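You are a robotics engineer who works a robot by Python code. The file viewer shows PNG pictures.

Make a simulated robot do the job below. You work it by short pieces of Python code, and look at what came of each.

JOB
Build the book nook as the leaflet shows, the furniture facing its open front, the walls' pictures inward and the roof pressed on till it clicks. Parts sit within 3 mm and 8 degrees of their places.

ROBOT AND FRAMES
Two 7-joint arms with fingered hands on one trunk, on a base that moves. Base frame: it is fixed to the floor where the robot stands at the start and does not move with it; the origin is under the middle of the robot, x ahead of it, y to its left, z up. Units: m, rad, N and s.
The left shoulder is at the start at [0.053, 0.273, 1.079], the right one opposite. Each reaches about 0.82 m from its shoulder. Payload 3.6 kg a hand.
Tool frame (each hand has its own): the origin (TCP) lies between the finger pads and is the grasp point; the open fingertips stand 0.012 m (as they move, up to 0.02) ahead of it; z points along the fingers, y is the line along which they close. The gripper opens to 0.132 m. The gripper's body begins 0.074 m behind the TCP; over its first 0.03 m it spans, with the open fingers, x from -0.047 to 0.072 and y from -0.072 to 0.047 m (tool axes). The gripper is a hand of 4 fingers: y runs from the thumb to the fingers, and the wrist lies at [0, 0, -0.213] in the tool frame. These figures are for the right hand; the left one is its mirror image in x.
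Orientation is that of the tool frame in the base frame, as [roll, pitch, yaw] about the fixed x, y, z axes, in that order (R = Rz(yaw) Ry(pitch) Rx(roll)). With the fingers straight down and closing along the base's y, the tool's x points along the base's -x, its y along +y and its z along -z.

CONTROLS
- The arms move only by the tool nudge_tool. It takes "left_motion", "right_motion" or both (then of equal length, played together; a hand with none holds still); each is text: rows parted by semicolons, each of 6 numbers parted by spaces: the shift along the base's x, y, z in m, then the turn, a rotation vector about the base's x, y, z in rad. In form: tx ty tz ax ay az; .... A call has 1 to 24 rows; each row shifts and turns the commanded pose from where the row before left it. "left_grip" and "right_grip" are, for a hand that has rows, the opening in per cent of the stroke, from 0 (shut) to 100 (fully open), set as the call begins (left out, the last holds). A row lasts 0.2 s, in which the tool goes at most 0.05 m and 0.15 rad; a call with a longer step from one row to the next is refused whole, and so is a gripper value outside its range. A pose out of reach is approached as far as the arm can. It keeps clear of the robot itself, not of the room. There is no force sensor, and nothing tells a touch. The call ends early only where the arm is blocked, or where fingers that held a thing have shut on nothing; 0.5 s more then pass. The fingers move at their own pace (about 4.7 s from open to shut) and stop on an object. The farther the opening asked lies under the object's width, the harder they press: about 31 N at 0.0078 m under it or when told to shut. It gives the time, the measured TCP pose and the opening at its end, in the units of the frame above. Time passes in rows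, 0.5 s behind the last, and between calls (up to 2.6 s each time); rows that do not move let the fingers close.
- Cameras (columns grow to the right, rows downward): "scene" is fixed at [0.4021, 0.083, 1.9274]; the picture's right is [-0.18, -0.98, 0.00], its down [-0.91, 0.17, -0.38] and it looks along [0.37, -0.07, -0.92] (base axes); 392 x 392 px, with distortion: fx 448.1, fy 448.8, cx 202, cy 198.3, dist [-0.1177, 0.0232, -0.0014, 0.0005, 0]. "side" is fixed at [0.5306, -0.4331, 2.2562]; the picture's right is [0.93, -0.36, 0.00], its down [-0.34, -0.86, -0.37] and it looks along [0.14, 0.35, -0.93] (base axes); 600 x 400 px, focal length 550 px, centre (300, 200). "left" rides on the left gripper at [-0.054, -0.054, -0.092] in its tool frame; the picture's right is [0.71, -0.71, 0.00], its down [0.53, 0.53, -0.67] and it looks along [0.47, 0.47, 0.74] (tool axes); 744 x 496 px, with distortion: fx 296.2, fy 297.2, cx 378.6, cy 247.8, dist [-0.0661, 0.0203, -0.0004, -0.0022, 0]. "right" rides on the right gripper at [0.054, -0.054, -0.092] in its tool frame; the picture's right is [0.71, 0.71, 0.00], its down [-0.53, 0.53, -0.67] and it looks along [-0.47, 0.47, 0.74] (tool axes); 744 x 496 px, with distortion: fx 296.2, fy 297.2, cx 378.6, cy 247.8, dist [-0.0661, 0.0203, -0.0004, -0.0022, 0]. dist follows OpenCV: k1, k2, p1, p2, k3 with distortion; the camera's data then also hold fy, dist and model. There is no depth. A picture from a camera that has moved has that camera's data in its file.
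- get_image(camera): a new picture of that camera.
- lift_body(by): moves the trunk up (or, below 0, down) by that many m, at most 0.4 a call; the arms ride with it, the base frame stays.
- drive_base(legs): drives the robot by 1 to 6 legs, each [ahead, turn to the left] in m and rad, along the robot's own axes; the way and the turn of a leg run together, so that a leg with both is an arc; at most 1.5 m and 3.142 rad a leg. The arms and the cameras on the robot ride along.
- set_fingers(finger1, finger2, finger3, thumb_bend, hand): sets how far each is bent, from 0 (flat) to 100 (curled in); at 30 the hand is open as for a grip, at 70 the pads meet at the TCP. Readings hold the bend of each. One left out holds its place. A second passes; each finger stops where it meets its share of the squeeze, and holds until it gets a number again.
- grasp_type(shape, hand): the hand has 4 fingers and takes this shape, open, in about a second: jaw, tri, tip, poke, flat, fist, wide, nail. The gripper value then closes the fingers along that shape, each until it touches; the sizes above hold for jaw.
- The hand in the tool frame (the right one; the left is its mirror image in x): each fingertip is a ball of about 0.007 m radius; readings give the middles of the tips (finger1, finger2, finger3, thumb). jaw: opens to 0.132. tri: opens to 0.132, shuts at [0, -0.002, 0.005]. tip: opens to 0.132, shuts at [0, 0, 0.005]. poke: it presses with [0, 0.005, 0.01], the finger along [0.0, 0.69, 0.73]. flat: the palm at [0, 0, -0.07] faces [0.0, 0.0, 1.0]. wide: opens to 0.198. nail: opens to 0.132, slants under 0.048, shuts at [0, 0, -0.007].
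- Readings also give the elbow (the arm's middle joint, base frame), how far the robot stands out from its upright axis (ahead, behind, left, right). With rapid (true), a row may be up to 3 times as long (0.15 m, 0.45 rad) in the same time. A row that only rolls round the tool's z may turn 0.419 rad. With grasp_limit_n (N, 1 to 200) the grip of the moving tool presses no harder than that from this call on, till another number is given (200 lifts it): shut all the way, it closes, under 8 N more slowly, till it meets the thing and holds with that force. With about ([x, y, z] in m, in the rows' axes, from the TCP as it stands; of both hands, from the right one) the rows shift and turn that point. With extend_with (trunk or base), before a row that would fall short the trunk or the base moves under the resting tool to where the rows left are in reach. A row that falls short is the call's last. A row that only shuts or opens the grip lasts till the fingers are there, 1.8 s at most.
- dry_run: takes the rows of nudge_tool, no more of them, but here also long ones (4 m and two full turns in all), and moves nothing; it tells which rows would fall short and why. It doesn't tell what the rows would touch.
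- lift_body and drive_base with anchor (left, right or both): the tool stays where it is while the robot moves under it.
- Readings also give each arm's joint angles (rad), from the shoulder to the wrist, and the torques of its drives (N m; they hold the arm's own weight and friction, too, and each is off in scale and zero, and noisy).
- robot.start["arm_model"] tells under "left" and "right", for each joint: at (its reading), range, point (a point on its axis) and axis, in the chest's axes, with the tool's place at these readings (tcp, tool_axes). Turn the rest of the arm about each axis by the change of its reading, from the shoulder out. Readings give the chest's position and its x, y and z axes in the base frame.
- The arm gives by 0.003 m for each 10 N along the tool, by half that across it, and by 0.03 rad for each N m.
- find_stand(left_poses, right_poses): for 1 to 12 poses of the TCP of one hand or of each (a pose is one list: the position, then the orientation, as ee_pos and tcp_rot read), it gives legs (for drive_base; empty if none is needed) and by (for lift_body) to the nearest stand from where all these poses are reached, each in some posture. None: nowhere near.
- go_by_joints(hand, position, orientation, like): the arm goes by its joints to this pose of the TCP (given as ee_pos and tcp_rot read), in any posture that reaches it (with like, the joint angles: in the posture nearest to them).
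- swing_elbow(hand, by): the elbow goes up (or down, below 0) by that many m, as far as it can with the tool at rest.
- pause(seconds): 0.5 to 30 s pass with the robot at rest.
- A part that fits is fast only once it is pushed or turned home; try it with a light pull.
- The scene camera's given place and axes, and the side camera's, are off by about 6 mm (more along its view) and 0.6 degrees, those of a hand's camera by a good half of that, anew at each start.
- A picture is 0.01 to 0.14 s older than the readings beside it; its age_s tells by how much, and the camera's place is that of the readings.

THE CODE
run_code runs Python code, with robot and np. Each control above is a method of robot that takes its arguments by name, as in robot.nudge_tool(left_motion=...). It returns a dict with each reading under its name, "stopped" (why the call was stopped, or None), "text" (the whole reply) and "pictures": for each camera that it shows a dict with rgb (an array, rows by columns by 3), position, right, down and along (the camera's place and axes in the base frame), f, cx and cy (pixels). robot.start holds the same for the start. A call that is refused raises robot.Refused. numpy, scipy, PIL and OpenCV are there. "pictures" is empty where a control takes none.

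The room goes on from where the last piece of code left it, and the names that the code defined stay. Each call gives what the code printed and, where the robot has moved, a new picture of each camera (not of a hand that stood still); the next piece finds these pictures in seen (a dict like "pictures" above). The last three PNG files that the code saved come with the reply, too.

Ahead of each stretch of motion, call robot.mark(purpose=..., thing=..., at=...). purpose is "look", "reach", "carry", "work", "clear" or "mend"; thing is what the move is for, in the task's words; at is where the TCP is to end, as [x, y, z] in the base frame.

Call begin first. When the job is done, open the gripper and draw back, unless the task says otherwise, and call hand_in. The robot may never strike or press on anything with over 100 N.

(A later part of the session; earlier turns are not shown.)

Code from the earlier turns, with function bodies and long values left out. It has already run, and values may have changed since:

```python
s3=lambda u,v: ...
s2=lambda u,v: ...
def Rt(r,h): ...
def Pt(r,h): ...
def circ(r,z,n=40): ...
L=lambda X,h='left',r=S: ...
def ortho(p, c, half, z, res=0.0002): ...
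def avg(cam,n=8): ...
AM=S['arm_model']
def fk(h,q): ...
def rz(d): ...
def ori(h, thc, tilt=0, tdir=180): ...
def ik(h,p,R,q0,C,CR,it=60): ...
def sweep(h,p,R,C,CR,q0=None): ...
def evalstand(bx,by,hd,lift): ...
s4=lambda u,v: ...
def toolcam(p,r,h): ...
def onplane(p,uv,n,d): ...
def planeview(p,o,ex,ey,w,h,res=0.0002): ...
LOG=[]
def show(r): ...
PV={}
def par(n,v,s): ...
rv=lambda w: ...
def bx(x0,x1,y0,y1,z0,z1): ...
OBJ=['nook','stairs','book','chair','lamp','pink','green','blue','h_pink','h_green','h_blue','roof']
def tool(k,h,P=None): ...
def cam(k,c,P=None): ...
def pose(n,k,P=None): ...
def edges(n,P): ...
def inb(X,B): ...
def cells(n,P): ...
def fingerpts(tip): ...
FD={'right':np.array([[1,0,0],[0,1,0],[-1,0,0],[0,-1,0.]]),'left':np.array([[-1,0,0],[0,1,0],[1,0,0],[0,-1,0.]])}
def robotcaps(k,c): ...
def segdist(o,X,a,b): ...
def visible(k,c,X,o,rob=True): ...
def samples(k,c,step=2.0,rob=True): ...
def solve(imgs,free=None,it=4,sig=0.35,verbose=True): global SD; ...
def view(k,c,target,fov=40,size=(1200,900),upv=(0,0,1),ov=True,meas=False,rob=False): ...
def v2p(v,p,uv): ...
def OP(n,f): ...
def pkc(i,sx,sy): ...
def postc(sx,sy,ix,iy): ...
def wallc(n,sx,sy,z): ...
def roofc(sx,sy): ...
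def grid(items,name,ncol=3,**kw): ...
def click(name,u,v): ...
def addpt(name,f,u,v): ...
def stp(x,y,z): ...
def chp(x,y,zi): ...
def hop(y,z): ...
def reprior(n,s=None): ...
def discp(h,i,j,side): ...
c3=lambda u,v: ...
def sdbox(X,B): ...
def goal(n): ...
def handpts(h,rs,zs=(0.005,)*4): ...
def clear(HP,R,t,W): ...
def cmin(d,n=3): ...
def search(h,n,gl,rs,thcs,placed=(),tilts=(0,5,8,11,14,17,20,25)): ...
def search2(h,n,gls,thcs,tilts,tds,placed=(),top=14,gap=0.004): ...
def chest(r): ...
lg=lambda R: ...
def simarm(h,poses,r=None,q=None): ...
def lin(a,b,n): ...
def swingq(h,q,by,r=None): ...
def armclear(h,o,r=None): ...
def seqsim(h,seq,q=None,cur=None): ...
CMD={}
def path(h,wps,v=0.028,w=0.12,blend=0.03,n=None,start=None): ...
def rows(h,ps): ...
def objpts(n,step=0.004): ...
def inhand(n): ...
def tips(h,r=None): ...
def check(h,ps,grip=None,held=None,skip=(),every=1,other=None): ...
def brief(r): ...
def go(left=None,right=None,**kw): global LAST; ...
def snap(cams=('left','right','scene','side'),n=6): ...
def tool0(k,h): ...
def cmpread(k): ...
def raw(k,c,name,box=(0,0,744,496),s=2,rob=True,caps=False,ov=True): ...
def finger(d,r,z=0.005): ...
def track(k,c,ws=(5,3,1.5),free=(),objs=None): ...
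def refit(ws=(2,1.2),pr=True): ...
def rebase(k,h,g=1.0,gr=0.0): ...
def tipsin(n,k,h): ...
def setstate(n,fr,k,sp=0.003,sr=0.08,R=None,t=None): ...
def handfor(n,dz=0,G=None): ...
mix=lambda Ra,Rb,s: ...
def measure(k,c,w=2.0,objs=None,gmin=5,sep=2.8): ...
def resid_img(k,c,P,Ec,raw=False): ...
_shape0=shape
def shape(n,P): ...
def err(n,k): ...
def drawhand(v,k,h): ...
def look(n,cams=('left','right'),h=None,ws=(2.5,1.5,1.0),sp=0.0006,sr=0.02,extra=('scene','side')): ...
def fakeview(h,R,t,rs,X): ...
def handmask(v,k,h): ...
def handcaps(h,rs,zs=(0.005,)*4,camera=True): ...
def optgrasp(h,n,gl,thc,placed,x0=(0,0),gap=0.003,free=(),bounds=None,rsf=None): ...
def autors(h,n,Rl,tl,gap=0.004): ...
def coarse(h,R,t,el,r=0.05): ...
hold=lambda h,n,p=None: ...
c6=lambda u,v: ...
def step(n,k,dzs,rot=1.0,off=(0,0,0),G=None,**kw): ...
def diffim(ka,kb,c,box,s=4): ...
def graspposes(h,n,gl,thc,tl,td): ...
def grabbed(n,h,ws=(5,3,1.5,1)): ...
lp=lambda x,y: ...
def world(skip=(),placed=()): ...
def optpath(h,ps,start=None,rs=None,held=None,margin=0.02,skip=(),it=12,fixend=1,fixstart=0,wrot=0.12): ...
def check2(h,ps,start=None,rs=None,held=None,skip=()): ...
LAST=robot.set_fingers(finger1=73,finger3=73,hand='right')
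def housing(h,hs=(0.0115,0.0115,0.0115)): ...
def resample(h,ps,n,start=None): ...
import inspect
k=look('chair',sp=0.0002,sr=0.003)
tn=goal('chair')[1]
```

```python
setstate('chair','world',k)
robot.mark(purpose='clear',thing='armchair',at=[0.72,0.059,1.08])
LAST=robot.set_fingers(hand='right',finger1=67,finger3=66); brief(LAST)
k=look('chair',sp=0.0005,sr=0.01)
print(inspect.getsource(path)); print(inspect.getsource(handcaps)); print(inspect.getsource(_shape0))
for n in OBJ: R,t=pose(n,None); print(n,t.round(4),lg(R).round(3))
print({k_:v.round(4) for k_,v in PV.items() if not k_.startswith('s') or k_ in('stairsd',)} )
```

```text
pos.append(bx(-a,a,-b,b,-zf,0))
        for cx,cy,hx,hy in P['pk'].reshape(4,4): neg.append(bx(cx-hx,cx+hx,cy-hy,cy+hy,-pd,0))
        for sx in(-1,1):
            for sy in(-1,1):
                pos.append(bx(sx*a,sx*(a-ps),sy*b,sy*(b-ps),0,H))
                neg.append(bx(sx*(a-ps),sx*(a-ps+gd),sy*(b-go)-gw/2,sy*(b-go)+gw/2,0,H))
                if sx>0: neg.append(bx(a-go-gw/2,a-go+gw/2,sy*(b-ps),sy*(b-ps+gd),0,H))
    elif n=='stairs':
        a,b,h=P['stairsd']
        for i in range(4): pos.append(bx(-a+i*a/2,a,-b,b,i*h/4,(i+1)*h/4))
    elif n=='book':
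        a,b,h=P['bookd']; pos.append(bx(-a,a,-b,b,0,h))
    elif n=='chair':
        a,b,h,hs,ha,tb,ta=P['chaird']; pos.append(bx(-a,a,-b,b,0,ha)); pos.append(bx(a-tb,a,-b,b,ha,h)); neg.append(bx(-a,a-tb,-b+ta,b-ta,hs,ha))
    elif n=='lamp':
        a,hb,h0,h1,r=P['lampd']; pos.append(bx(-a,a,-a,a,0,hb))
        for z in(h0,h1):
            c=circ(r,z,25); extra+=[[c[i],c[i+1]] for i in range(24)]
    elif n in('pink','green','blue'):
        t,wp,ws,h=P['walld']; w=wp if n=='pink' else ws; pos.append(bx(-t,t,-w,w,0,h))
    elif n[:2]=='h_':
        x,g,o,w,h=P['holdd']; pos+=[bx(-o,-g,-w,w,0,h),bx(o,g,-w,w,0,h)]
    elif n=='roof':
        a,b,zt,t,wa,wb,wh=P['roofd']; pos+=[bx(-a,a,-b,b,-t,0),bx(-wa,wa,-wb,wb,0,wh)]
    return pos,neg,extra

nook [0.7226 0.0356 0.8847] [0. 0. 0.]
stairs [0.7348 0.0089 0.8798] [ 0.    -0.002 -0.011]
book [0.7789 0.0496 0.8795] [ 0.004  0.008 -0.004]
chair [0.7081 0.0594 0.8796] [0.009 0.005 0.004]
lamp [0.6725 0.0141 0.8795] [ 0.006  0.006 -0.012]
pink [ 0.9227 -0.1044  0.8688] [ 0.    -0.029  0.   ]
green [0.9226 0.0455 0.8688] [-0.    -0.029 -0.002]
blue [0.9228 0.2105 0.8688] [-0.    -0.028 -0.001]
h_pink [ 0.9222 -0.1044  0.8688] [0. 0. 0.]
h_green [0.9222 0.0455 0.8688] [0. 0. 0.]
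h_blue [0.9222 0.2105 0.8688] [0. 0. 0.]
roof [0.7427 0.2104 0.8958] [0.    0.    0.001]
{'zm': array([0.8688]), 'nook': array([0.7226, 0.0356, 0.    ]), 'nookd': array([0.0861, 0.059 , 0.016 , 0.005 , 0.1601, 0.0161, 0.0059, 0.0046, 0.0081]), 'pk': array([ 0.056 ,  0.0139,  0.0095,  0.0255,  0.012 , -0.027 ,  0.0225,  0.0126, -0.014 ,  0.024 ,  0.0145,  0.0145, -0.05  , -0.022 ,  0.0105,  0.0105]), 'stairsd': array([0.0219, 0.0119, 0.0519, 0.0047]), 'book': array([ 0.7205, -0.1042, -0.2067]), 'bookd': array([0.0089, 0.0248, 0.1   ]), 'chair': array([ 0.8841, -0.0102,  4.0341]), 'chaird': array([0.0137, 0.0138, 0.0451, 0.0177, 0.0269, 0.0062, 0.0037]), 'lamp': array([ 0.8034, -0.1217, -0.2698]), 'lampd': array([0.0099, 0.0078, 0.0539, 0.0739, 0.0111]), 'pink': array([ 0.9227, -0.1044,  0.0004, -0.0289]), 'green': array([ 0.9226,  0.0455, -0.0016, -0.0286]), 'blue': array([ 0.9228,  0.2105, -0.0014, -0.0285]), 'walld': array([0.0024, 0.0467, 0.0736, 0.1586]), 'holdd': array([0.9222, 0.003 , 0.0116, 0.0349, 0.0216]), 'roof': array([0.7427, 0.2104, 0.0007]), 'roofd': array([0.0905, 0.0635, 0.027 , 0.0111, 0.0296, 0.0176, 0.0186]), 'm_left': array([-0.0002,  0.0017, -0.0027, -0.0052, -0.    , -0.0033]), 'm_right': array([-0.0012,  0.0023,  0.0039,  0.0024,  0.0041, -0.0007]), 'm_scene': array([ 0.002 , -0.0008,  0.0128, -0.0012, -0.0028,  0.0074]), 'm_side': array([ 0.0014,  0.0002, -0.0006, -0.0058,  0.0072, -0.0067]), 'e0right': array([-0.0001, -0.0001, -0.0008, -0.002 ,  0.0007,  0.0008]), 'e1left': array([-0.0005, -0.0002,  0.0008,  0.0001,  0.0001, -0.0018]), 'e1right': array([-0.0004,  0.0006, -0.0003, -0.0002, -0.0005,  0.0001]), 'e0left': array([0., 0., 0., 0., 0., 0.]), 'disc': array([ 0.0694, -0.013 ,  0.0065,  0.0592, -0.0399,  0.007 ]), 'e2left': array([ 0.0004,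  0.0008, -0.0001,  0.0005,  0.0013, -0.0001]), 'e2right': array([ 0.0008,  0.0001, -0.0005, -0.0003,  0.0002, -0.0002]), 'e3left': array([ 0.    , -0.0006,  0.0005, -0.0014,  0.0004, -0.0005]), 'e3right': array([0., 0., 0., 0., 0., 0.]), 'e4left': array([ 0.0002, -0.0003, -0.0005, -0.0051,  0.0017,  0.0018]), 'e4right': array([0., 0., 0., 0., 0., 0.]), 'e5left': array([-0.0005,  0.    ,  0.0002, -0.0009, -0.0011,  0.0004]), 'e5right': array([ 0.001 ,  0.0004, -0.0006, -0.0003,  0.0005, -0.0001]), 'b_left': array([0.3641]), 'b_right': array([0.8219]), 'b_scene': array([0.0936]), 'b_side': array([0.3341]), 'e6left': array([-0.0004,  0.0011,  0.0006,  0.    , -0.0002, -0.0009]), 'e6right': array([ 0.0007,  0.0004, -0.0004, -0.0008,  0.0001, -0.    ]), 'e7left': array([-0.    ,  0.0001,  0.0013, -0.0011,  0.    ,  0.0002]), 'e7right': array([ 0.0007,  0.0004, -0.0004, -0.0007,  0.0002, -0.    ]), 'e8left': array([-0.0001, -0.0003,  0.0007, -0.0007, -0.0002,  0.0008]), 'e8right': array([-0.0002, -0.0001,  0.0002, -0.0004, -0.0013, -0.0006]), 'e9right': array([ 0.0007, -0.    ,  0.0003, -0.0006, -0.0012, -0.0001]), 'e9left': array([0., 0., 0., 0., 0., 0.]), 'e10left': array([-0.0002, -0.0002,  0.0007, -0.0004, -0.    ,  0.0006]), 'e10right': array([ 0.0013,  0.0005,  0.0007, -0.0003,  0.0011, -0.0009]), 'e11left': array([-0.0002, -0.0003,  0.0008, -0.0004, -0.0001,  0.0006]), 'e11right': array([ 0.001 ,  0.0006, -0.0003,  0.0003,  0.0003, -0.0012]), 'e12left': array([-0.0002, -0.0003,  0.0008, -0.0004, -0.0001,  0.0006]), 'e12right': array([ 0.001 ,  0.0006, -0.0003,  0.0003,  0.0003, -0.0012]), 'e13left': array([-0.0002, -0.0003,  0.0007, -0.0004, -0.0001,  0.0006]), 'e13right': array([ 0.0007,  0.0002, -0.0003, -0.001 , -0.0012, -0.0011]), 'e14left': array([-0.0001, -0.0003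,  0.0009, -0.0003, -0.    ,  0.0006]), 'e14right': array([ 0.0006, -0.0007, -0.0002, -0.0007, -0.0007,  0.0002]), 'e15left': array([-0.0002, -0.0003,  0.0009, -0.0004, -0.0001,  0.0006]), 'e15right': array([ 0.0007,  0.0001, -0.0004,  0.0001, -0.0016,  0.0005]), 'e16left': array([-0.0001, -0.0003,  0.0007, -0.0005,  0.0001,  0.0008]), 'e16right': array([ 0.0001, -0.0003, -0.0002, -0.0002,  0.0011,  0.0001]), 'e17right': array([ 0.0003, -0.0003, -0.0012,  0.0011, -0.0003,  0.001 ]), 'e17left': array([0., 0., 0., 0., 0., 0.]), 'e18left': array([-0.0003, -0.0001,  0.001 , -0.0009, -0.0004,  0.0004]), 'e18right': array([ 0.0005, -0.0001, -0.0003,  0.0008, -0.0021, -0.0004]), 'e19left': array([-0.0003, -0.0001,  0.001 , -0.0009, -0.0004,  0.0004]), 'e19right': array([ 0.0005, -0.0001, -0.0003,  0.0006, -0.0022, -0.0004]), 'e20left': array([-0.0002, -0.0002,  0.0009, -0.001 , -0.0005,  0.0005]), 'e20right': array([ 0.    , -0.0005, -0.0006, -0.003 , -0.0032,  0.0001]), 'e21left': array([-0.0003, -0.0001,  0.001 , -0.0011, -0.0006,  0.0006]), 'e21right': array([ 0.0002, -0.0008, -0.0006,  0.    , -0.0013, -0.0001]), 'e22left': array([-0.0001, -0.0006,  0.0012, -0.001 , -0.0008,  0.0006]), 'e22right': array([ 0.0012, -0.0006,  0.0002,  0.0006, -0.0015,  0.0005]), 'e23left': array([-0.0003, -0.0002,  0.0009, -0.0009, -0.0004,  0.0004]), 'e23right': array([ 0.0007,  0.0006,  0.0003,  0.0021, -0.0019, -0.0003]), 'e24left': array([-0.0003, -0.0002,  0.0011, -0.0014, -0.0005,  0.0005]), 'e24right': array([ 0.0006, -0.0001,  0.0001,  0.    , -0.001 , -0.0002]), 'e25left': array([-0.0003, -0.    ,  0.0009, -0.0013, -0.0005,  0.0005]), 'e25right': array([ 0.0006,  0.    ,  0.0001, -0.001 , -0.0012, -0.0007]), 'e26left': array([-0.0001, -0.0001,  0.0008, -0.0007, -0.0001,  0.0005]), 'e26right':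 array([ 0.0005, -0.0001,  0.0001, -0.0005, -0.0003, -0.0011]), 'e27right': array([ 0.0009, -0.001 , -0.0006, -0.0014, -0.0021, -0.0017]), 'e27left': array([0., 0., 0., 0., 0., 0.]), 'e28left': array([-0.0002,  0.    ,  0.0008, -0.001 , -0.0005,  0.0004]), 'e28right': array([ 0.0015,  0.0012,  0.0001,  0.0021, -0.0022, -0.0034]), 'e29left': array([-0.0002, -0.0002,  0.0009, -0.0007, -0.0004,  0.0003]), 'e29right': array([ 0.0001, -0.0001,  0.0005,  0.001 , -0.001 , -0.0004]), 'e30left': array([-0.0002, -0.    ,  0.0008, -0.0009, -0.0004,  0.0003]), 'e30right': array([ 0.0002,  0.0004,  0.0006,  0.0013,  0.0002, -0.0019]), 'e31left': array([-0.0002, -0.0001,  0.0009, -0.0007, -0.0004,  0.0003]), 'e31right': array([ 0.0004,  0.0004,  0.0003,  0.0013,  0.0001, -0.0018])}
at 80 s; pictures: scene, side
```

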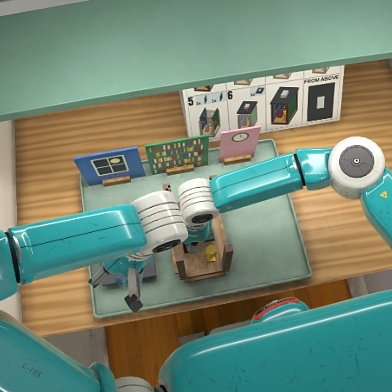

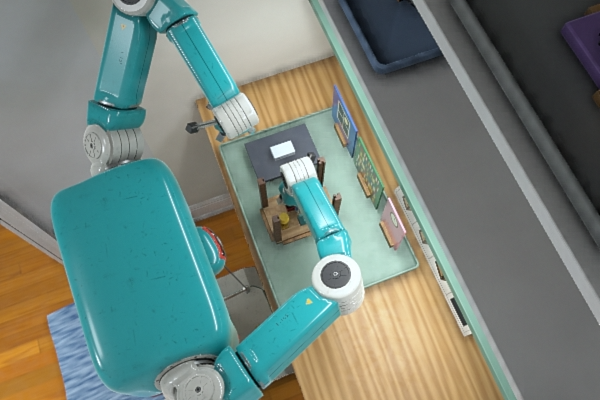

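```python
brief(LAST); err('chair',k)
print(FD)
print(LAST['right_joint angles'],LAST['left_joint angles'],AM['right']['range'])
```

```text
t 79.6 stopped: None chest z 1.2
left pos [0.6203, 0.2105, 1.1542] err mm [ 0.3  0.5 -0.8] rot [-0.004  0.002 -0.003] w 0.0271 bend [56.0, 56.0, 56.0, 56.0] tips r [0.0287 0.0299 0.03   0.0295] z [0.0052 0.006  0.0048 0.0047] el [0.5329, 0.3603, 1.4457]
right pos [0.72, 0.0593, 0.9225] err mm [ 1.1 -1.2 -0.6] rot [-0.001  0.001  0.001] w 0.0121 bend [67.0, 59.0, 66.0, 59.0] tips r [0.0126 0.0246 0.0144 0.0245] z [0.0047 0.0051 0.005  0.0043] el [0.694, -0.2478, 1.2168]
chair off goal mm [-0.55 -0.14 -0.17] rot deg [0.54 0.28 0.24]
{'right': array([[ 1.,  0.,  0.],
       [ 0.,  1.,  0.],
       [-1.,  0.,  0.],
       [ 0., -1.,  0.]]), 'left': array([[-1.,  0.,  0.],
       [ 0.,  1.,  0.],
       [ 1.,  0.,  0.],
       [ 0., -1.,  0.]])}
[1.663, 0.105, -1.567, 1.344, -1.487, 1.147, 0.014] [2.377, 1.136, -1.89, 2.353, -1.073, 1.642, -2.637] [[-1.15192, 2.96706], [-0.40143, 2.56563], [-2.56563, 2.56563], [0.03491, 2.51327], [-2.86234, 2.86234], [-2.00713, 2.00713], [-3.00197, 3.00197]]
at 80 s; pictures: none, as the robot has not moved
```

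```python
print(LAST.keys())
prev={}
for i,(c,r) in enumerate(LOG):
    for h in('left','right'):
        q=np.array(r[h+'_joint angles']); 
        if h in prev and np.allclose(prev[h][0][1],c[h][1]) and np.allclose(prev[h][0][0],c[h][0]): continue
        C,CR=chest(r); x,Rx,P,A=fk(h,q); 
        e=(Pt(r,h)-c[h][1])*1000; er=lg(Rt(r,h)@c[h][0].T)*1000
        f=(Pt(r,h)-(C+CR@x))*1000; fr=lg(Rt(r,h)@(CR@Rx).T)*1000
        dq=q-prev[h][1] if h in prev else q*0
        print(i,h[0],'e',e.round(1),er.round(0),'fk',f.round(1),fr.round(0),'dq',(dq*1000).round(0).astype(int))
        prev[h]=(c[h],q)
```

```text
dict_keys(['stopped', 'text', 'time', 'left_ee_pos', 'left_tcp_rot', 'left_width', 'left_shape', 'left_bend', 'left_fingertips', 'left_joint angles', 'left_joint torques', 'left_elbow', 'right_ee_pos', 'right_tcp_rot', 'right_width', 'right_shape', 'right_bend', 'right_fingertips', 'right_joint angles', 'right_joint torques', 'right_elbow', 'trunk travel left (down, up)', 'robot x, y, heading', 'stands out', 'chest position', 'chest axes', 'pictures'])
0 l e [-1.3 -1.1  1.4] [-0. -1. -3.] fk [ 0.7 -1.9 -1.4] [1. 1. 1.] dq [0 0 0 0 0 0 0]
0 r e [-1.9 -0.1  0.3] [ 0.  1. -1.] fk [-1.  -0.6 -2.5] [ 1.  2. -0.] dq [0 0 0 0 0 0 0]
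1 l e [ 0.3  0.5 -0.1] [ 2. -2. -0.] fk [ 1.3 -0.7 -2.5] [ 1.  1. -0.] dq [ -89 -223  -51 -184 -128   19  133]
2 l e [0.3 0.2 0.2] [3. 4. 4.] fk [ 1.  -0.3 -2.9] [3. 3. 2.] dq [ 285 -180  166  494  -99    2  -39]
3 l e [-0.1 -1.   0.7] [-2. -0. -1.] fk [ 1.1 -2.3 -1.6] [-0.  1.  2.] dq [ -96  -94  -65  -35 -190  -42  128]
4 l e [-0.7 -0.1 -2.1] [ 3. -6. -3.] fk [-0.4 -1.6 -3.8] [ 1.  1. -0.] dq [-16 -14  -5  -7 -35   7  26]
5 l e [ 0.4  0.6 -0.5] [-4.  3. -5.] fk [ 0.5 -0.5 -2.2] [-2.  1.  0.] dq [  438   595   182   334   762   908 -1417]
6 r e [-0.4  1.3  2.9] [ 1.  3. -1.] fk [ 3.5  1.4 -2.2] [-2.  1.  1.] dq [-285 -326  -38   78 -500 -278 -890]
7 r e [-0.1 -0.1 -0.7] [0. 3. 3.] fk [ 2.1  0.5 -2.6] [-1.  0.  1.] dq [-3 -2 -4 -7 -1 -2 -6]
8 r e [-1.2 -0.6 -1.2] [-0. -5.  0.] fk [ 1.6  0.2 -3.2] [ 1. -1.  0.] dq [  33 -491  121 -799  221  149 -539]
9 r e [-1.  -0.6  0.9] [ 1. -8.  2.] fk [ 2.7 -0.2 -1.3] [ 1. -2.  1.] dq [-4 -3 -2  2 -3 -4  5]
10 r e [-0.9 -0.2 -0.1] [ 1. 11.  0.] fk [ 2.   0.3 -2.7] [ 0.  1. -2.] dq [ -5   0   4 -11   7   5 -14]
11 r e [-1.7  0.8  0.9] [1. 2. 0.] fk [ 1.4  1.  -2.1] [-1.  2. -1.] dq [-3 -2 -4 -3 -2 -5 -1]
12 r e [-0.2 -0.2  0.6] [1. 2. 0.] fk [ 2.4  0.4 -2.2] [ 0.  1. -0.] dq [-6 -3 -3 -4 -3 -3 -2]
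13 r e [-0.5 -0.6  1.3] [ 1. -8.  5.] fk [ 2.2  1.5 -1.6] [-1.  0.  1.] dq [103 188  62 318  55  61 167]
14 r e [-0.8 -0.6  1.1] [ 2. -2.  3.] fk [ 1.8  0.4 -1.6] [-1.  1. -1.] dq [-232   26 -164 -353  109  234 -220]
15 r e [-0.2  0.2  1.2] [ 2. -2.  3.] fk [ 2.4  0.5 -1. ] [-0.  1. -1.] dq [ 0 -3 -1 -3  0  0  0]
16 r e [0.1 0.3 0.3] [-3. -3.  0.] fk [ 2.2  0.6 -2.6] [-3. -0.  2.] dq [ 171 -279   54  181   10  -89  196]
17 r e [ 0.3  0.5 -0. ] [2. 5. 2.] fk [ 1.8  0.7 -4.1] [2. 2. 1.] dq [  4  26  -2  54 -38 -60  28]
18 r e [0.7 0.3 0.9] [ 0.  4. -0.] fk [ 1.8  1.  -3.3] [-3.  1.  1.] dq [ -7 -11  -3 -21  -2   0 -11]
19 r e [-1.3  0.5  1.7] [ 2.  3. -6.] fk [ 1.2 -0.  -3.6] [-1.  1.  0.] dq [  3  21  -2  49 -24 -38  39]
20 r e [-1.8 -0.5 -0.5] [ 0.  4. -4.] fk [ 0.3 -0.1 -2.8] [-1.  2. -2.] dq [ 2 -7  0 -8  1  3 -4]
21 r e [-0.7 -0.7  0.4] [-1.  1. -4.] fk [ 1.6 -0.7 -2.9] [-1.  1. -1.] dq [ -9  19  -2  31 -14 -28  11]
22 r e [-0.6  0.6 -0.4] [4. 2. 2.] fk [ 1.7  1.1 -3. ] [2. 3. 1.] dq [103 203  73  79  77 105  17]
23 r e [-1.5  0.5 -1.7] [1. 1. 1.] fk [ 1.1  0.8 -3.7] [ 0.  1. -0.] dq [-180 -292 -213 -742 -153 -129  122]
24 r e [-0.4  0.9  0.9] [ 1.  1. -1.] fk [ 1.5  2.  -3.4] [ 1. -2. -2.] dq [-38 -26 -14 -40 -14 -24 -14]
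25 r e [-2.7 -0.2 -0.8] [3. 8. 4.] fk [-0.   0.7 -3. ] [0. 1. 1.] dq [   66   178   260   706   -79   -84 -1682]
26 r e [0.2 0.1 0.4] [-5. -1. -0.] fk [ 1.7  0.8 -3.9] [ 0.  2. -0.] dq [-62 -59 -64 -54 -51 -42 -16]
27 r e [ 1.1 -1.2 -0.2] [-1.  1.  1.] fk [ 2.9  0.8 -2.8] [0. 1. 1.] dq [-13  -5 -12  -3 -10 -12   2]
at 80 s; pictures: none, as the robot has not moved
```

```python
Rn,tn=goal('pink'); print(tn)
Ro,to=pose('pink',None); H=PV['walld'][3]
for thc in (90,135,180,-90,-135):
  for dep in (0.04,):
    gl=np.array([0,0,H-dep]); tg=to+Ro@gl+[0,0,0.005]; t2=tn+gl+[0,0,0.005]
    print('thc',thc,tg.round(3),t2.round(3))
    try: seqsim('right',[('up',(0.72,0.059,1.07),45,0,0),('pre',(0.86,-0.104,1.05),45+(thc-45)*0.5,0,0),('pre2',(0.90,-0.104,1.04),thc,0,0),('pick',tg,thc,0,0),('lift',tg+[0,0,0.026],thc,0,0),('out',(0.80,-0.104,1.03),thc,0,0),('over',t2+[0,0,0.17],thc,0,0),('in',t2,thc,0,0)])
    except Exception as e: print('fail',e)
    R=ori('right',thc); t=t2+[0,0,0.162]
    X=np.array([tn+[dx,y,0.161] for y in(-0.055,-0.0467,-0.04,-0.02,0,0.02,0.04,0.0467,0.055) for dx in(-0.006,0.006)])
    rs=[0.0125]*4 if thc%90==0 else ([0.009,0.1,0.009,0.1] if abs(R[0,0])>0.9 else [0.1,0.009,0.1,0.009])
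    ok,vis,u=fakeview('right',R,t,rs,X); print(rs,ok.astype(int).reshape(-1,2).T,u[[2,14]].round(0))
```

```text
[0.8006 0.0356 0.8847]
thc 90 [ 0.919 -0.104  0.992] [0.801 0.036 1.008]
  up           [ 1.92  0.12 -1.4   1.22 -1.26  1.48 -0.06  0.67 -0.23  1.3 ] maxy 0.244 lim 0.50 shelf 0.106
  pre          [ 1.72  0.48 -1.44  1.21 -1.35  1.51 -0.86  0.71 -0.35  1.28] maxy 0.349 lim 0.50 shelf -0.019
  pre2         [ 1.7   0.37 -1.43  0.94 -1.38  1.53 -1.42  0.71 -0.32  1.26] maxy 0.347 lim 0.48 shelf -0.011
  pick         [ 1.64  0.28 -1.45  0.77 -1.41  1.47 -1.52  0.71 -0.3   1.23] maxy 0.318 lim 0.48 shelf 0.031
  lift         [ 1.67  0.29 -1.44  0.77 -1.39  1.51 -1.52  0.7  -0.3   1.24] maxy 0.299 lim 0.49 shelf 0.009
  out          [ 1.69  0.56 -1.43  1.53 -1.39  1.45 -1.02  0.71 -0.38  1.27] maxy 0.376 lim 0.50 shelf 0.037
  over         [ 2.04  0.08 -1.3   0.71 -1.23  1.74 -1.23  0.65 -0.21  1.33] maxy 0.365 lim 0.26 shelf 0.069
  in           [ 1.76  0.08 -1.45  0.96 -1.37  1.46 -1.1   0.68 -0.23  1.25] maxy 0.228 lim 0.29 shelf 0.049
[0.0125, 0.0125, 0.0125, 0.0125] [[1 1 1 1 1 1 1 1 1]
 [1 1 1 1 1 1 1 1 1]] [[371. 184.]
 [369.  52.]]
thc 135 [ 0.919 -0.104  0.992] [0.801 0.036 1.008]
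  up           [ 1.92  0.12 -1.4   1.22 -1.26  1.48 -0.06  0.67 -0.23  1.3 ] maxy 0.244 lim 0.50 shelf 0.106
  pre          [ 1.71  0.47 -1.41  1.21 -1.37  1.52 -1.25  0.71 -0.35  1.27] maxy 0.349 lim 0.49 shelf -0.019
  pre2         [ 1.68  0.37 -1.39  0.94 -1.41  1.55 -2.2   0.71 -0.32  1.25] maxy 0.347 lim 0.46 shelf -0.010
  pick         [ 1.62  0.28 -1.42  0.77 -1.45  1.49 -2.3   0.71 -0.3   1.23] maxy 0.318 lim 0.46 shelf 0.032
  lift         [ 1.66  0.29 -1.4   0.77 -1.43  1.53 -2.3   0.71 -0.3   1.24] maxy 0.299 lim 0.48 shelf 0.010
  out          [ 1.66  0.55 -1.39  1.53 -1.43  1.49 -1.8   0.71 -0.38  1.26] maxy 0.377 lim 0.48 shelf 0.037
  over         [ 2.02  0.08 -1.27  0.71 -1.27  1.76 -2.01  0.65 -0.21  1.33] maxy 0.366 lim 0.25 shelf 0.069
  in           [ 1.74  0.07 -1.41  0.96 -1.41  1.48 -1.89  0.68 -0.23  1.24] maxy 0.229 lim 0.28 shelf 0.049
[0.1, 0.009, 0.1, 0.009] [[1 1 1 1 1 1 1 1 1]
 [1 1 1 1 1 1 1 1 1]] [[331. 164.]
 [423.  70.]]
thc 180 [ 0.919 -0.104  0.992] [0.801 0.036 1.008]
  up           [ 1.92  0.12 -1.4   1.22 -1.26  1.48 -0.06  0.67 -0.23  1.3 ] maxy 0.244 lim 0.50 shelf 0.106
  pre          [ 1.7   0.47 -1.39  1.21 -1.39  1.54 -1.64  0.71 -0.35  1.27] maxy 0.350 lim 0.47 shelf -0.019
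  pre2         [ 1.67  0.36 -1.35  0.94 -1.44  1.57 -2.99  0.71 -0.32  1.25] maxy 0.348 lim 0.02 shelf -0.010
  pick         [ 1.61  0.28 -1.39  0.77 -1.48  1.5  -3.09  0.71 -0.3   1.22] maxy 0.319 lim -0.09 shelf 0.033
  lift         [ 1.65  0.29 -1.37  0.77 -1.46  1.54 -3.09  0.71 -0.3   1.24] maxy 0.299 lim -0.09 shelf 0.011
  out          [ 1.63  0.55 -1.35  1.53 -1.45  1.51 -2.58  0.71 -0.38  1.26] maxy 0.378 lim -0.03 shelf 0.037
  over         [ 2.01  0.08 -1.23  0.71 -1.3   1.77 -2.79  0.66 -0.21  1.33] maxy 0.366 lim 0.21 shelf 0.069
  in           [ 1.73  0.07 -1.38  0.96 -1.44  1.5  -2.67  0.68 -0.23  1.24] maxy 0.229 lim 0.23 shelf 0.049
[0.0125, 0.0125, 0.0125, 0.0125] [[1 1 1 1 1 1 1 1 1]
 [1 1 1 1 1 1 1 1 1]] [[313. 119.]
 [444. 119.]]
thc -90 [ 0.919 -0.104  0.992] [0.801 0.036 1.008]
  up           [ 1.92  0.12 -1.4   1.22 -1.26  1.48 -0.06  0.67 -0.23  1.3 ] maxy 0.244 lim 0.50 shelf 0.106
  pre          [ 1.8   0.48 -1.57  1.21 -1.24  1.43  0.69  0.7  -0.34  1.3 ] maxy 0.344 lim 0.53 shelf -0.019
  pre2         [ 1.81  0.37 -1.67  0.94 -1.14  1.41  1.68  0.7  -0.31  1.29] maxy 0.342 lim 0.58 shelf -0.016
  pick         [ 1.72  0.28 -1.69  0.77 -1.17  1.37  1.59  0.7  -0.29  1.25] maxy 0.310 lim 0.60 shelf 0.025
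  lift         [ 1.76  0.29 -1.68  0.77 -1.15  1.41  1.59  0.7  -0.29  1.26] maxy 0.292 lim 0.59 shelf 0.003
  out          [ 1.88  0.56 -1.7   1.53 -1.19  1.25  2.06  0.69 -0.36  1.32] maxy 0.361 lim 0.61 shelf 0.037
  over         [ 2.12  0.1  -1.53  0.72 -0.99  1.65  1.86  0.64 -0.2   1.35] maxy 0.351 lim 0.35 shelf 0.069
  in           [ 1.88  0.08 -1.67  0.96 -1.12  1.33  1.99  0.68 -0.22  1.28] maxy 0.221 lim 0.39 shelf 0.049
[0.0125, 0.0125, 0.0125, 0.0125] [[1 1 1 1 1 1 1 1 1]
 [1 1 1 1 1 1 1 1 1]] [[388.  53.]
 [386. 184.]]
thc -135 [ 0.919 -0.104  0.992] [0.801 0.036 1.008]
  up           [ 1.92  0.12 -1.4   1.22 -1.26  1.48 -0.06  0.67 -0.23  1.3 ] maxy 0.244 lim 0.50 shelf 0.106
  pre          [ 1.82  0.48 -1.6   1.21 -1.2   1.4   1.07  0.7  -0.34  1.3 ] maxy 0.342 lim 0.54 shelf -0.019
  pre2         [ 1.85  0.37 -1.76  0.94 -1.05  1.37  2.45  0.7  -0.31  1.3 ] maxy 0.340 lim 0.56 shelf -0.018
  pick         [ 1.76  0.27 -1.78  0.77 -1.08  1.34  2.36  0.7  -0.29  1.26] maxy 0.305 lim 0.56 shelf 0.023
  lift         [ 1.8   0.29 -1.77  0.77 -1.06  1.38  2.36  0.7  -0.29  1.27] maxy 0.289 lim 0.63 shelf 0.001
  out          [ 1.95  0.55 -1.8   1.53 -1.1   1.18  2.81  0.69 -0.35  1.34] maxy 0.352 lim 0.19 shelf 0.037
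  over         [ 2.16  0.1  -1.62  0.72 -0.9   1.62  2.63  0.64 -0.2   1.36] maxy 0.343 lim 0.19 shelf 0.069
  in           [ 1.93  0.07 -1.75  0.96 -1.02  1.28  2.75  0.67 -0.21  1.29] maxy 0.217 lim 0.25 shelf 0.049
[0.009, 0.1, 0.009, 0.1] [[1 1 1 1 1 1 1 1 1]
 [1 1 1 1 1 1 1 1 1]] [[334.  69.]
 [426. 164.]]
at 80 s; pictures: none, as the robot has not moved
```

```python
h='right'; R,t=tool(k,h); w=t-0.213*R[:,2]
import cv2
from PIL import Image
ims=[]
for c in('scene','side'):
    v=view(k,c,w,np.degrees(2*np.arctan(0.1/np.linalg.norm(w-cam(k,c)['position']))),(600,600),ov=False,rob=False)
    im=np.ascontiguousarray(v['rgb'])
    for rr in(0.038,0.05): cv2.circle(im,(300,300),int(rr/0.1*300),(255,0,0),1)
    ims.append(im)
Image.fromarray(np.hstack(ims)).save('w.png')
```

```text
at 80 s; pictures: w.png
```

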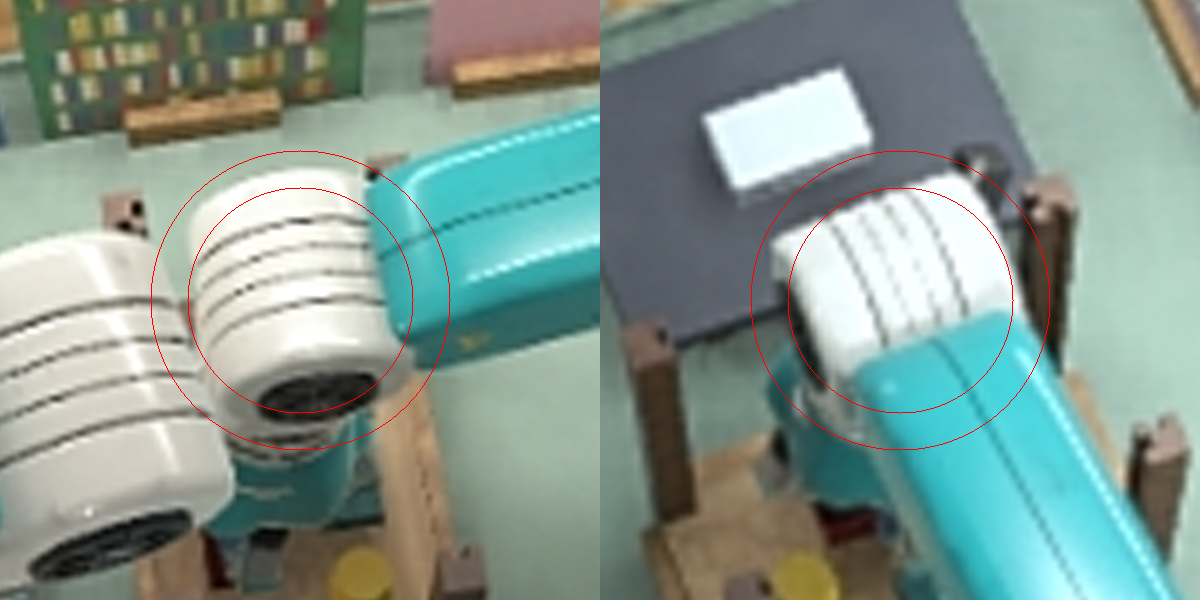

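```python
h='right'; Rc,tc=CMD[h]; tc=Pt(LAST,h)
Ro,to=pose('pink',None); H=PV['walld'][3]; DEP=0.049
Rg=Ro@ori(h,90); tg=to+Ro@[0,0,H-DEP]-0.005*Rg[:,2]; print(tg)
wp=[(Rc,tc+[0,0,0.075]),(ori(h,50),[0.728,0.035,1.035]),(ori(h,68,8,180),[0.765,-0.075,1.062]),(ori(h,85,24,180),[0.84,-0.104,1.056]),(ori(h,90,27,180),[0.885,-0.1044,1.046])]
ps=path(h,wp,v=0.028,blend=0.025)
check(h,ps,grip=40)
ps2=path(h,[(ori(h,90,24,180),[0.9155,-0.1044,1.032]),(mix(ori(h,90,24,180),Rg,0.5),[0.918,-0.1044,1.0]),(Rg,tg)],v=0.012,w=0.06,blend=0.01,start=ps[-1])
W=world(); 
for R,t in ps2: print(t.round(4),cmin(clear(handpts(h,[0.0334]*4),R,t,W)),cmin(clear(handpts(h,[0.022]*4),R,t,W),1))
print(simarm(h,ps+ps2)[-1].round(2))
```

```text
[ 0.9194 -0.1044  0.9833]
0 [0.719 0.06  0.933] el [ 0.691 -0.245  1.221] [('book', 2.5), ('nook', 2.9), ('chair', 4.1)] 
1 [0.719 0.06  0.954] el [ 0.692 -0.248  1.233] [('book', 2.6), ('nook', 10.0), ('chair', 17.6)] 
2 [0.72  0.059 0.98 ] el [ 0.692 -0.251  1.249] [('book', 10.6), ('nook', 24.0), ('lamp', 34.9)] 
3 [0.722 0.053 1.005] el [ 0.691 -0.252  1.264] [('book', 24.9), ('nook', 28.5), ('lamp', 50.8)] 
4 [0.727 0.039 1.025] el [ 0.689 -0.253  1.278] [('nook', 35.4), ('book', 37.7), ('lamp', 63.8)] 
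5 [0.733 0.019 1.038] el [ 0.691 -0.266  1.289] [('nook', 29.0), ('book', 48.1), ('arm', 66.4)] 
6 [ 0.742 -0.005  1.045] el [ 0.695 -0.289  1.296] [('nook', 9.7), ('book', 59.3), ('arm', 77.2)] 
7 [ 0.75  -0.03   1.051] el [ 0.697 -0.313  1.303] [('nook', 3.6), ('book', 68.6), ('shelf', 82.9)] 
8 [ 0.758 -0.054  1.057] el [ 0.698 -0.338  1.308] [('nook', 15.2), ('shelf', 80.6), ('book', 81.6)] 
9 [ 0.771 -0.073  1.06 ] el [ 0.697 -0.356  1.312] [('nook', 32.2), ('shelf', 77.8), ('fore', 89.9)] 
10 [ 0.789 -0.084  1.06 ] el [ 0.696 -0.365  1.314] [('nook', 29.8), ('shelf', 74.0), ('fore', 86.1)] 
11 [ 0.81  -0.092  1.058] el [ 0.696 -0.371  1.315] [('nook', 31.6), ('shelf', 70.0), ('pink', 77.7)] 
12 [ 0.832 -0.1    1.056] el [ 0.696 -0.376  1.314] [('nook', 37.3), ('pink', 60.0), ('shelf', 64.9)] 
13 [ 0.855 -0.104  1.052] el [ 0.697 -0.377  1.309] [('nook', 39.8), ('pink', 40.3), ('shelf', 54.3)] 
14 [ 0.875 -0.104  1.048] el [ 0.698 -0.374  1.304] [('pink', 24.8), ('nook', 41.8), ('shelf', 43.4)] 
15 [ 0.885 -0.104  1.046] el [ 0.699 -0.372  1.301] [('pink', 18.8), ('shelf', 38.2), ('nook', 45.3)] 
q [ 1.79  0.57 -1.59  1.58 -1.78  1.24 -0.86] q7 range -0.86 0.01 q6 max 1.41 q3 min -1.59
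[ 0.8892 -0.1044  1.0441] [('pink', 16.0), ('shelf', 34.1), ('nook', 47.7)] [('pink', 14.7)]
[ 0.8976 -0.1044  1.0402] [('pink', 11.4), ('shelf', 26.6), ('green', 48.0)] [('pink', 8.2)]
[ 0.9082 -0.1044  1.0351] [('pink', 10.0), ('shelf', 18.6), ('leaflet', 43.5)] [('pink', 3.3)]
[ 0.9149 -0.1044  1.0281] [('pink', 11.5), ('shelf', 14.1), ('leaflet', 36.2)] [('pink', 3.6)]
[ 0.9165 -0.1044  1.0187] [('pink', 12.5), ('shelf', 13.9), ('leaflet', 33.4)] [('pink', 4.9)]
[ 0.9173 -0.1044  1.0089] [('pink', 13.1), ('shelf', 17.4), ('leaflet', 31.5)] [('pink', 5.3)]
[ 0.918  -0.1044  1.0004] [('pink', 13.6), ('shelf', 22.6), ('leaflet', 29.8)] [('pink', 5.6)]
[ 0.9185 -0.1044  0.9944] [('pink', 13.8), ('shelf', 26.2), ('leaflet', 27.6)] [('pink', 5.8)]
[ 0.9189 -0.1044  0.9892] [('pink', 13.9), ('leaflet', 24.7), ('shelf', 29.7)] [('pink', 5.9)]
[ 0.9192 -0.1044  0.9853] [('pink', 14.0), ('leaflet', 22.6), ('shelf', 32.9)] [('pink', 5.9)]
[ 0.9194 -0.1044  0.9833] [('pink', 14.0), ('leaflet', 21.6), ('shelf', 34.7)] [('pink', 5.9)]
[ 1.64  0.3  -1.5   0.82 -1.4   1.42 -1.49  0.71 -0.3   1.23]
at 80 s; pictures: none, as the robot has not moved
```

```python
wp=[(Rc,tc+[-0.002,-0.001,0.075]),(ori(h,50),[0.72,0.035,1.035]),(ori(h,66,5,180),[0.745,-0.07,1.066]),(ori(h,82,19,180),[0.81,-0.102,1.06]),(ori(h,90,26,180),[0.862,-0.1044,1.051])]
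ps=path(h,wp,v=0.028,blend=0.03)
check2(h,ps)
ps2=path(h,[(ori(h,90,27,180),[0.895,-0.1044,1.045]),(ori(h,90,24,180),[0.9155,-0.1044,1.032]),(mix(ori(h,90,24,180),Rg,0.5),[0.918,-0.1044,1.0]),(Rg,tg)],v=0.013,w=0.07,blend=0.01,start=ps[-1])
```

```text
0 [0.719 0.06  0.934] step 11 0.00 el [-0.246  1.222] [('chair', 1.4), ('nook', 3.0)] 
1 [0.719 0.06  0.955] step 21 0.00 el [-0.249  1.235] [('nook', 3.7), ('chair', 5.0)] 
2 [0.718 0.057 0.983] step 27 0.01 el [-0.252  1.251] [('book', 11.8), ('nook', 18.5)] 
3 [0.719 0.05  1.008] step 27 0.05 el [-0.252  1.267] [('book', 24.2), ('nook', 30.0)] 
4 [0.721 0.034 1.028] step 26 0.08 el [-0.257  1.282] [('nook', 38.9), ('book', 41.0)] 
5 [0.726 0.012 1.041] step 26 0.07 el [-0.274  1.293] [('nook', 36.2), ('book', 52.9)] 
6 [ 0.732 -0.014  1.05 ] step 28 0.07 el [-0.299  1.3  ] [('nook', 29.9), ('book', 62.8)] 
7 [ 0.738 -0.04   1.057] step 28 0.07 el [-0.326  1.307] [('nook', 28.9), ('book', 75.8)] 
8 [ 0.748 -0.062  1.063] step 25 0.08 el [-0.347  1.312] [('nook', 31.1), ('shelf', 87.3)] 
9 [ 0.763 -0.078  1.064] step 22 0.10 el [-0.362  1.314] [('nook', 39.4), ('shelf', 84.0)] 
10 [ 0.784 -0.089  1.062] step 23 0.12 el [-0.371  1.315] [('nook', 42.3), ('shelf', 79.9)] 
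11 [ 0.806 -0.098  1.06 ] step 24 0.12 el [-0.378  1.315] [('nook', 42.2), ('shelf', 74.2)] 
12 [ 0.831 -0.103  1.056] step 26 0.11 el [-0.38   1.312] [('nook', 43.7), ('shelf', 65.3)] 
13 [ 0.851 -0.104  1.053] step 21 0.08 el [-0.379  1.308] [('nook', 44.4), ('pink', 47.4)] 
14 [ 0.862 -0.104  1.051] step 11 0.04 el [-0.378  1.306] [('pink', 37.6), ('nook', 44.4)] 
q [ 1.8   0.6  -1.57  1.67 -1.77  1.28 -0.81] min [ 1.67  0.11 -1.57  1.34 -1.77  1.16 -0.81] max [ 1.84  0.61 -1.44  1.75 -1.33  1.42  0.01]
at 80 s; pictures: none, as the robot has not moved
```

```python
robot.mark(purpose='reach',thing='back wall',at=[float(x) for x in tg.round(4)])
r=go(right=ps)
k=snap()
for c in('left','right'): track(k,c,(4,2,1.2))
raw(k,'right','a'); raw(k,'left','b')
check(h,ps2,grip=34)
```

```text
t 83.2 stopped: None chest z 1.1981
left pos [0.6203, 0.2105, 1.1543] err mm [ 0.3  0.5 -0.7] rot [-0.004  0.002 -0.003] w 0.0271 bend [56.0, 56.0, 56.0, 56.0] tips r [0.0287 0.0299 0.03   0.0295] z [0.0052 0.006  0.0048 0.0047] el [0.5314, 0.3604, 1.4454]
right pos [0.8624, -0.1056, 1.0513] err mm [ 0.4 -1.2  0.3] rot [-0.006 -0.     0.001] w 0.0121 bend [67.0, 59.0, 66.0, 59.0] tips r [0.0126 0.0246 0.0144 0.0245] z [0.0047 0.0051 0.005  0.0043] el [0.6971, -0.3785, 1.3084]
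{"right joints allow a turn about the tool's z of": [4.189, -2.094]}
shot 32
Traceback (most recent call last):
  File "code13", line 156, in samples
    p=cam(k,c); H,W=p['rgb'].shape[:2]; out=[]
  File "code13", line 70, in cam
    R,t=tool(k,c,P); o=t+R@MNT[c][0]; Q=R@MNT[c][1]
        ~~~~^^^^^^^
  File "code13", line 66, in tool
    R,t=tool0(k,h); e=P.get(n,PV[n]); return rv(e[3:])@R,t+e[:3]
        ~~~~~^^^^^
  File "code23", line 7, in tool0
    R=Rc(s[h]).T@MNT[h][1].T; Rs.append(R); ts.append(s[h]['position']-R@MNT[h][0])
      ~~^^^^^^
TypeError: 'numpy.ndarray' object is not callable
at 83 s; pictures: scene, right, side
```

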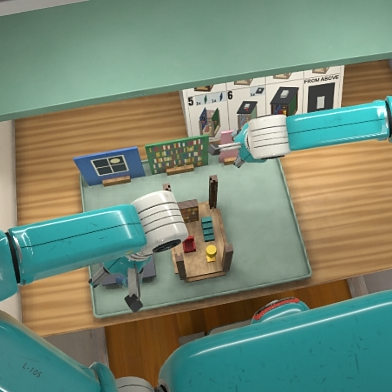

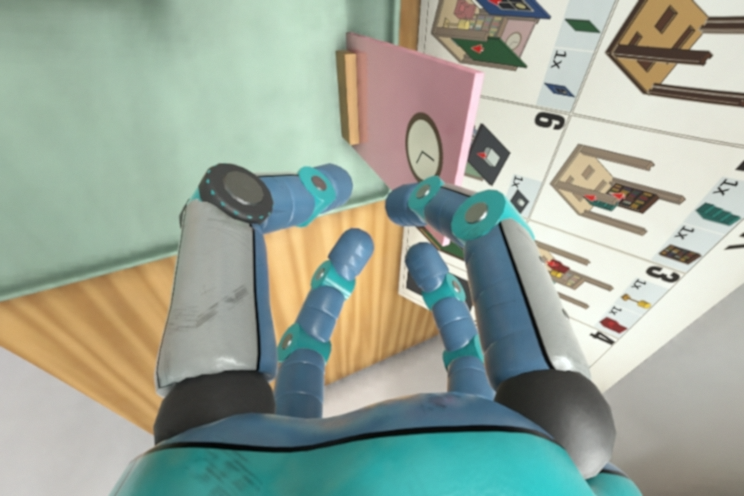

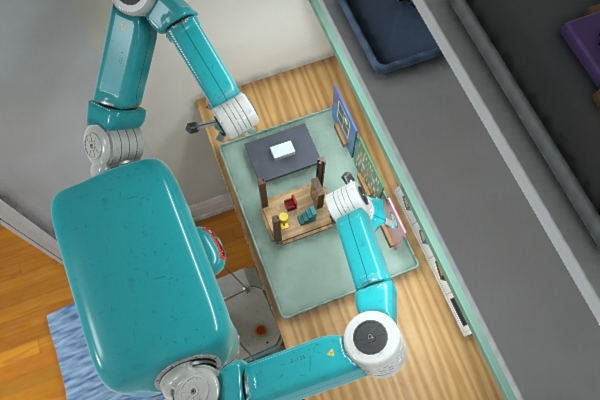

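```python
def Rc(p): return np.array([p['right'],p['down'],p['along']])
import types,dis
used=set()
def names(co):
    for ins in dis.get_instructions(co):
        if ins.opname=='LOAD_GLOBAL': used.add(ins.argval)
    for c_ in co.co_consts:
        if isinstance(c_,types.CodeType): names(c_)
for n_,f_ in list(globals().items()):
    if isinstance(f_,types.FunctionType) and f_.__code__.co_filename.startswith('code'): names(f_.__code__)
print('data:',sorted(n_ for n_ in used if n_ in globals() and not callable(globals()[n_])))
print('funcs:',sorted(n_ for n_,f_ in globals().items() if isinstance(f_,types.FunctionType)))
for c in('left','right'): track(k,c,(4,2,1.2))
raw(k,'right','a'); raw(k,'left','b')
check(h,ps2,grip=34)
```

```text
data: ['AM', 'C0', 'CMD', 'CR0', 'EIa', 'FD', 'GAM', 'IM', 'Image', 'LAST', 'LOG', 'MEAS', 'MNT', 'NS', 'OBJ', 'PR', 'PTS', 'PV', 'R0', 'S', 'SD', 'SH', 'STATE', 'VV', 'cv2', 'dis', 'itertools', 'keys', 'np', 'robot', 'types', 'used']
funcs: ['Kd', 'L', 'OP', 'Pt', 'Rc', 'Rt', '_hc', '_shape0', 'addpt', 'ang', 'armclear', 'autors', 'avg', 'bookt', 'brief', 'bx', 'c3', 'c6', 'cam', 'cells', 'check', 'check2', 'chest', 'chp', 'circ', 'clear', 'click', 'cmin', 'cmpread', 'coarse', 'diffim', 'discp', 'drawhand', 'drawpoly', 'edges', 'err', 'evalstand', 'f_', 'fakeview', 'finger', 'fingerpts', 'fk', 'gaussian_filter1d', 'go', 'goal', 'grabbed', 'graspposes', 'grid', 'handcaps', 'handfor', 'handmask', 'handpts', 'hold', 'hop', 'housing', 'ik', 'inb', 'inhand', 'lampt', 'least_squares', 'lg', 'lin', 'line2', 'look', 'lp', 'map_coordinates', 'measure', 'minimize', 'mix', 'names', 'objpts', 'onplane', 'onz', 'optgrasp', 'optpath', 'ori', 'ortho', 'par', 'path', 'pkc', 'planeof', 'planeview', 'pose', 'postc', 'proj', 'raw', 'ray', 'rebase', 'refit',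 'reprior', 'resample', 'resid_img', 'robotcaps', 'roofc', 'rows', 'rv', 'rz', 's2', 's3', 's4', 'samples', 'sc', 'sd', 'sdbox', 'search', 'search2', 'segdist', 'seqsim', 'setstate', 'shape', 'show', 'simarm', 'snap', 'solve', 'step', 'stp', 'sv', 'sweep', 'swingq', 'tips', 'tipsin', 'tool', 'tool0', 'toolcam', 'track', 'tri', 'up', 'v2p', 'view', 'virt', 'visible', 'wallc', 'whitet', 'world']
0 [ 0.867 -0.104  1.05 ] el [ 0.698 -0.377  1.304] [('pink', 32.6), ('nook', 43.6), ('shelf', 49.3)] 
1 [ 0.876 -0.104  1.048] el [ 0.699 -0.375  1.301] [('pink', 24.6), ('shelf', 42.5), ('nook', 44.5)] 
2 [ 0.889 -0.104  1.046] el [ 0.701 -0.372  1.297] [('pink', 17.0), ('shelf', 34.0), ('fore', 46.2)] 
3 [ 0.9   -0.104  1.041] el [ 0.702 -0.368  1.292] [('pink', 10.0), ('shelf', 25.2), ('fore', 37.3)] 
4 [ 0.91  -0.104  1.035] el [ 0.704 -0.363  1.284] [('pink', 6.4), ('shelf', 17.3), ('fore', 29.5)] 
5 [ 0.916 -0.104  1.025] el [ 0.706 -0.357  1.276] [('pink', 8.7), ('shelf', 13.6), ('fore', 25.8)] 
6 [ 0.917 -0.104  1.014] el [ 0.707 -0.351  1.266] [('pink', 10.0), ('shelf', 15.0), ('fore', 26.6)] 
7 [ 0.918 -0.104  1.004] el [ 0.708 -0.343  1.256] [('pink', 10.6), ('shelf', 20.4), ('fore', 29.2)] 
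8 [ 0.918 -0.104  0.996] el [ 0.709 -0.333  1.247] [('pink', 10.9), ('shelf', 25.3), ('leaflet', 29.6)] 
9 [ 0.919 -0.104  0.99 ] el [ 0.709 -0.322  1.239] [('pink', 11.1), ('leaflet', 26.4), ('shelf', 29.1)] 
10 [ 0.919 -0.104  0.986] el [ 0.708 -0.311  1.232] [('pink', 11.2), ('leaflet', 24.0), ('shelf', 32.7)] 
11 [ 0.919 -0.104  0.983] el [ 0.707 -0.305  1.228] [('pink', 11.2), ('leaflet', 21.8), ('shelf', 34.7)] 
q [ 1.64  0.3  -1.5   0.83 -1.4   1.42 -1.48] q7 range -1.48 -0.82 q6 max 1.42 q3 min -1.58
at 83 s; pictures: a.png, b.png
```

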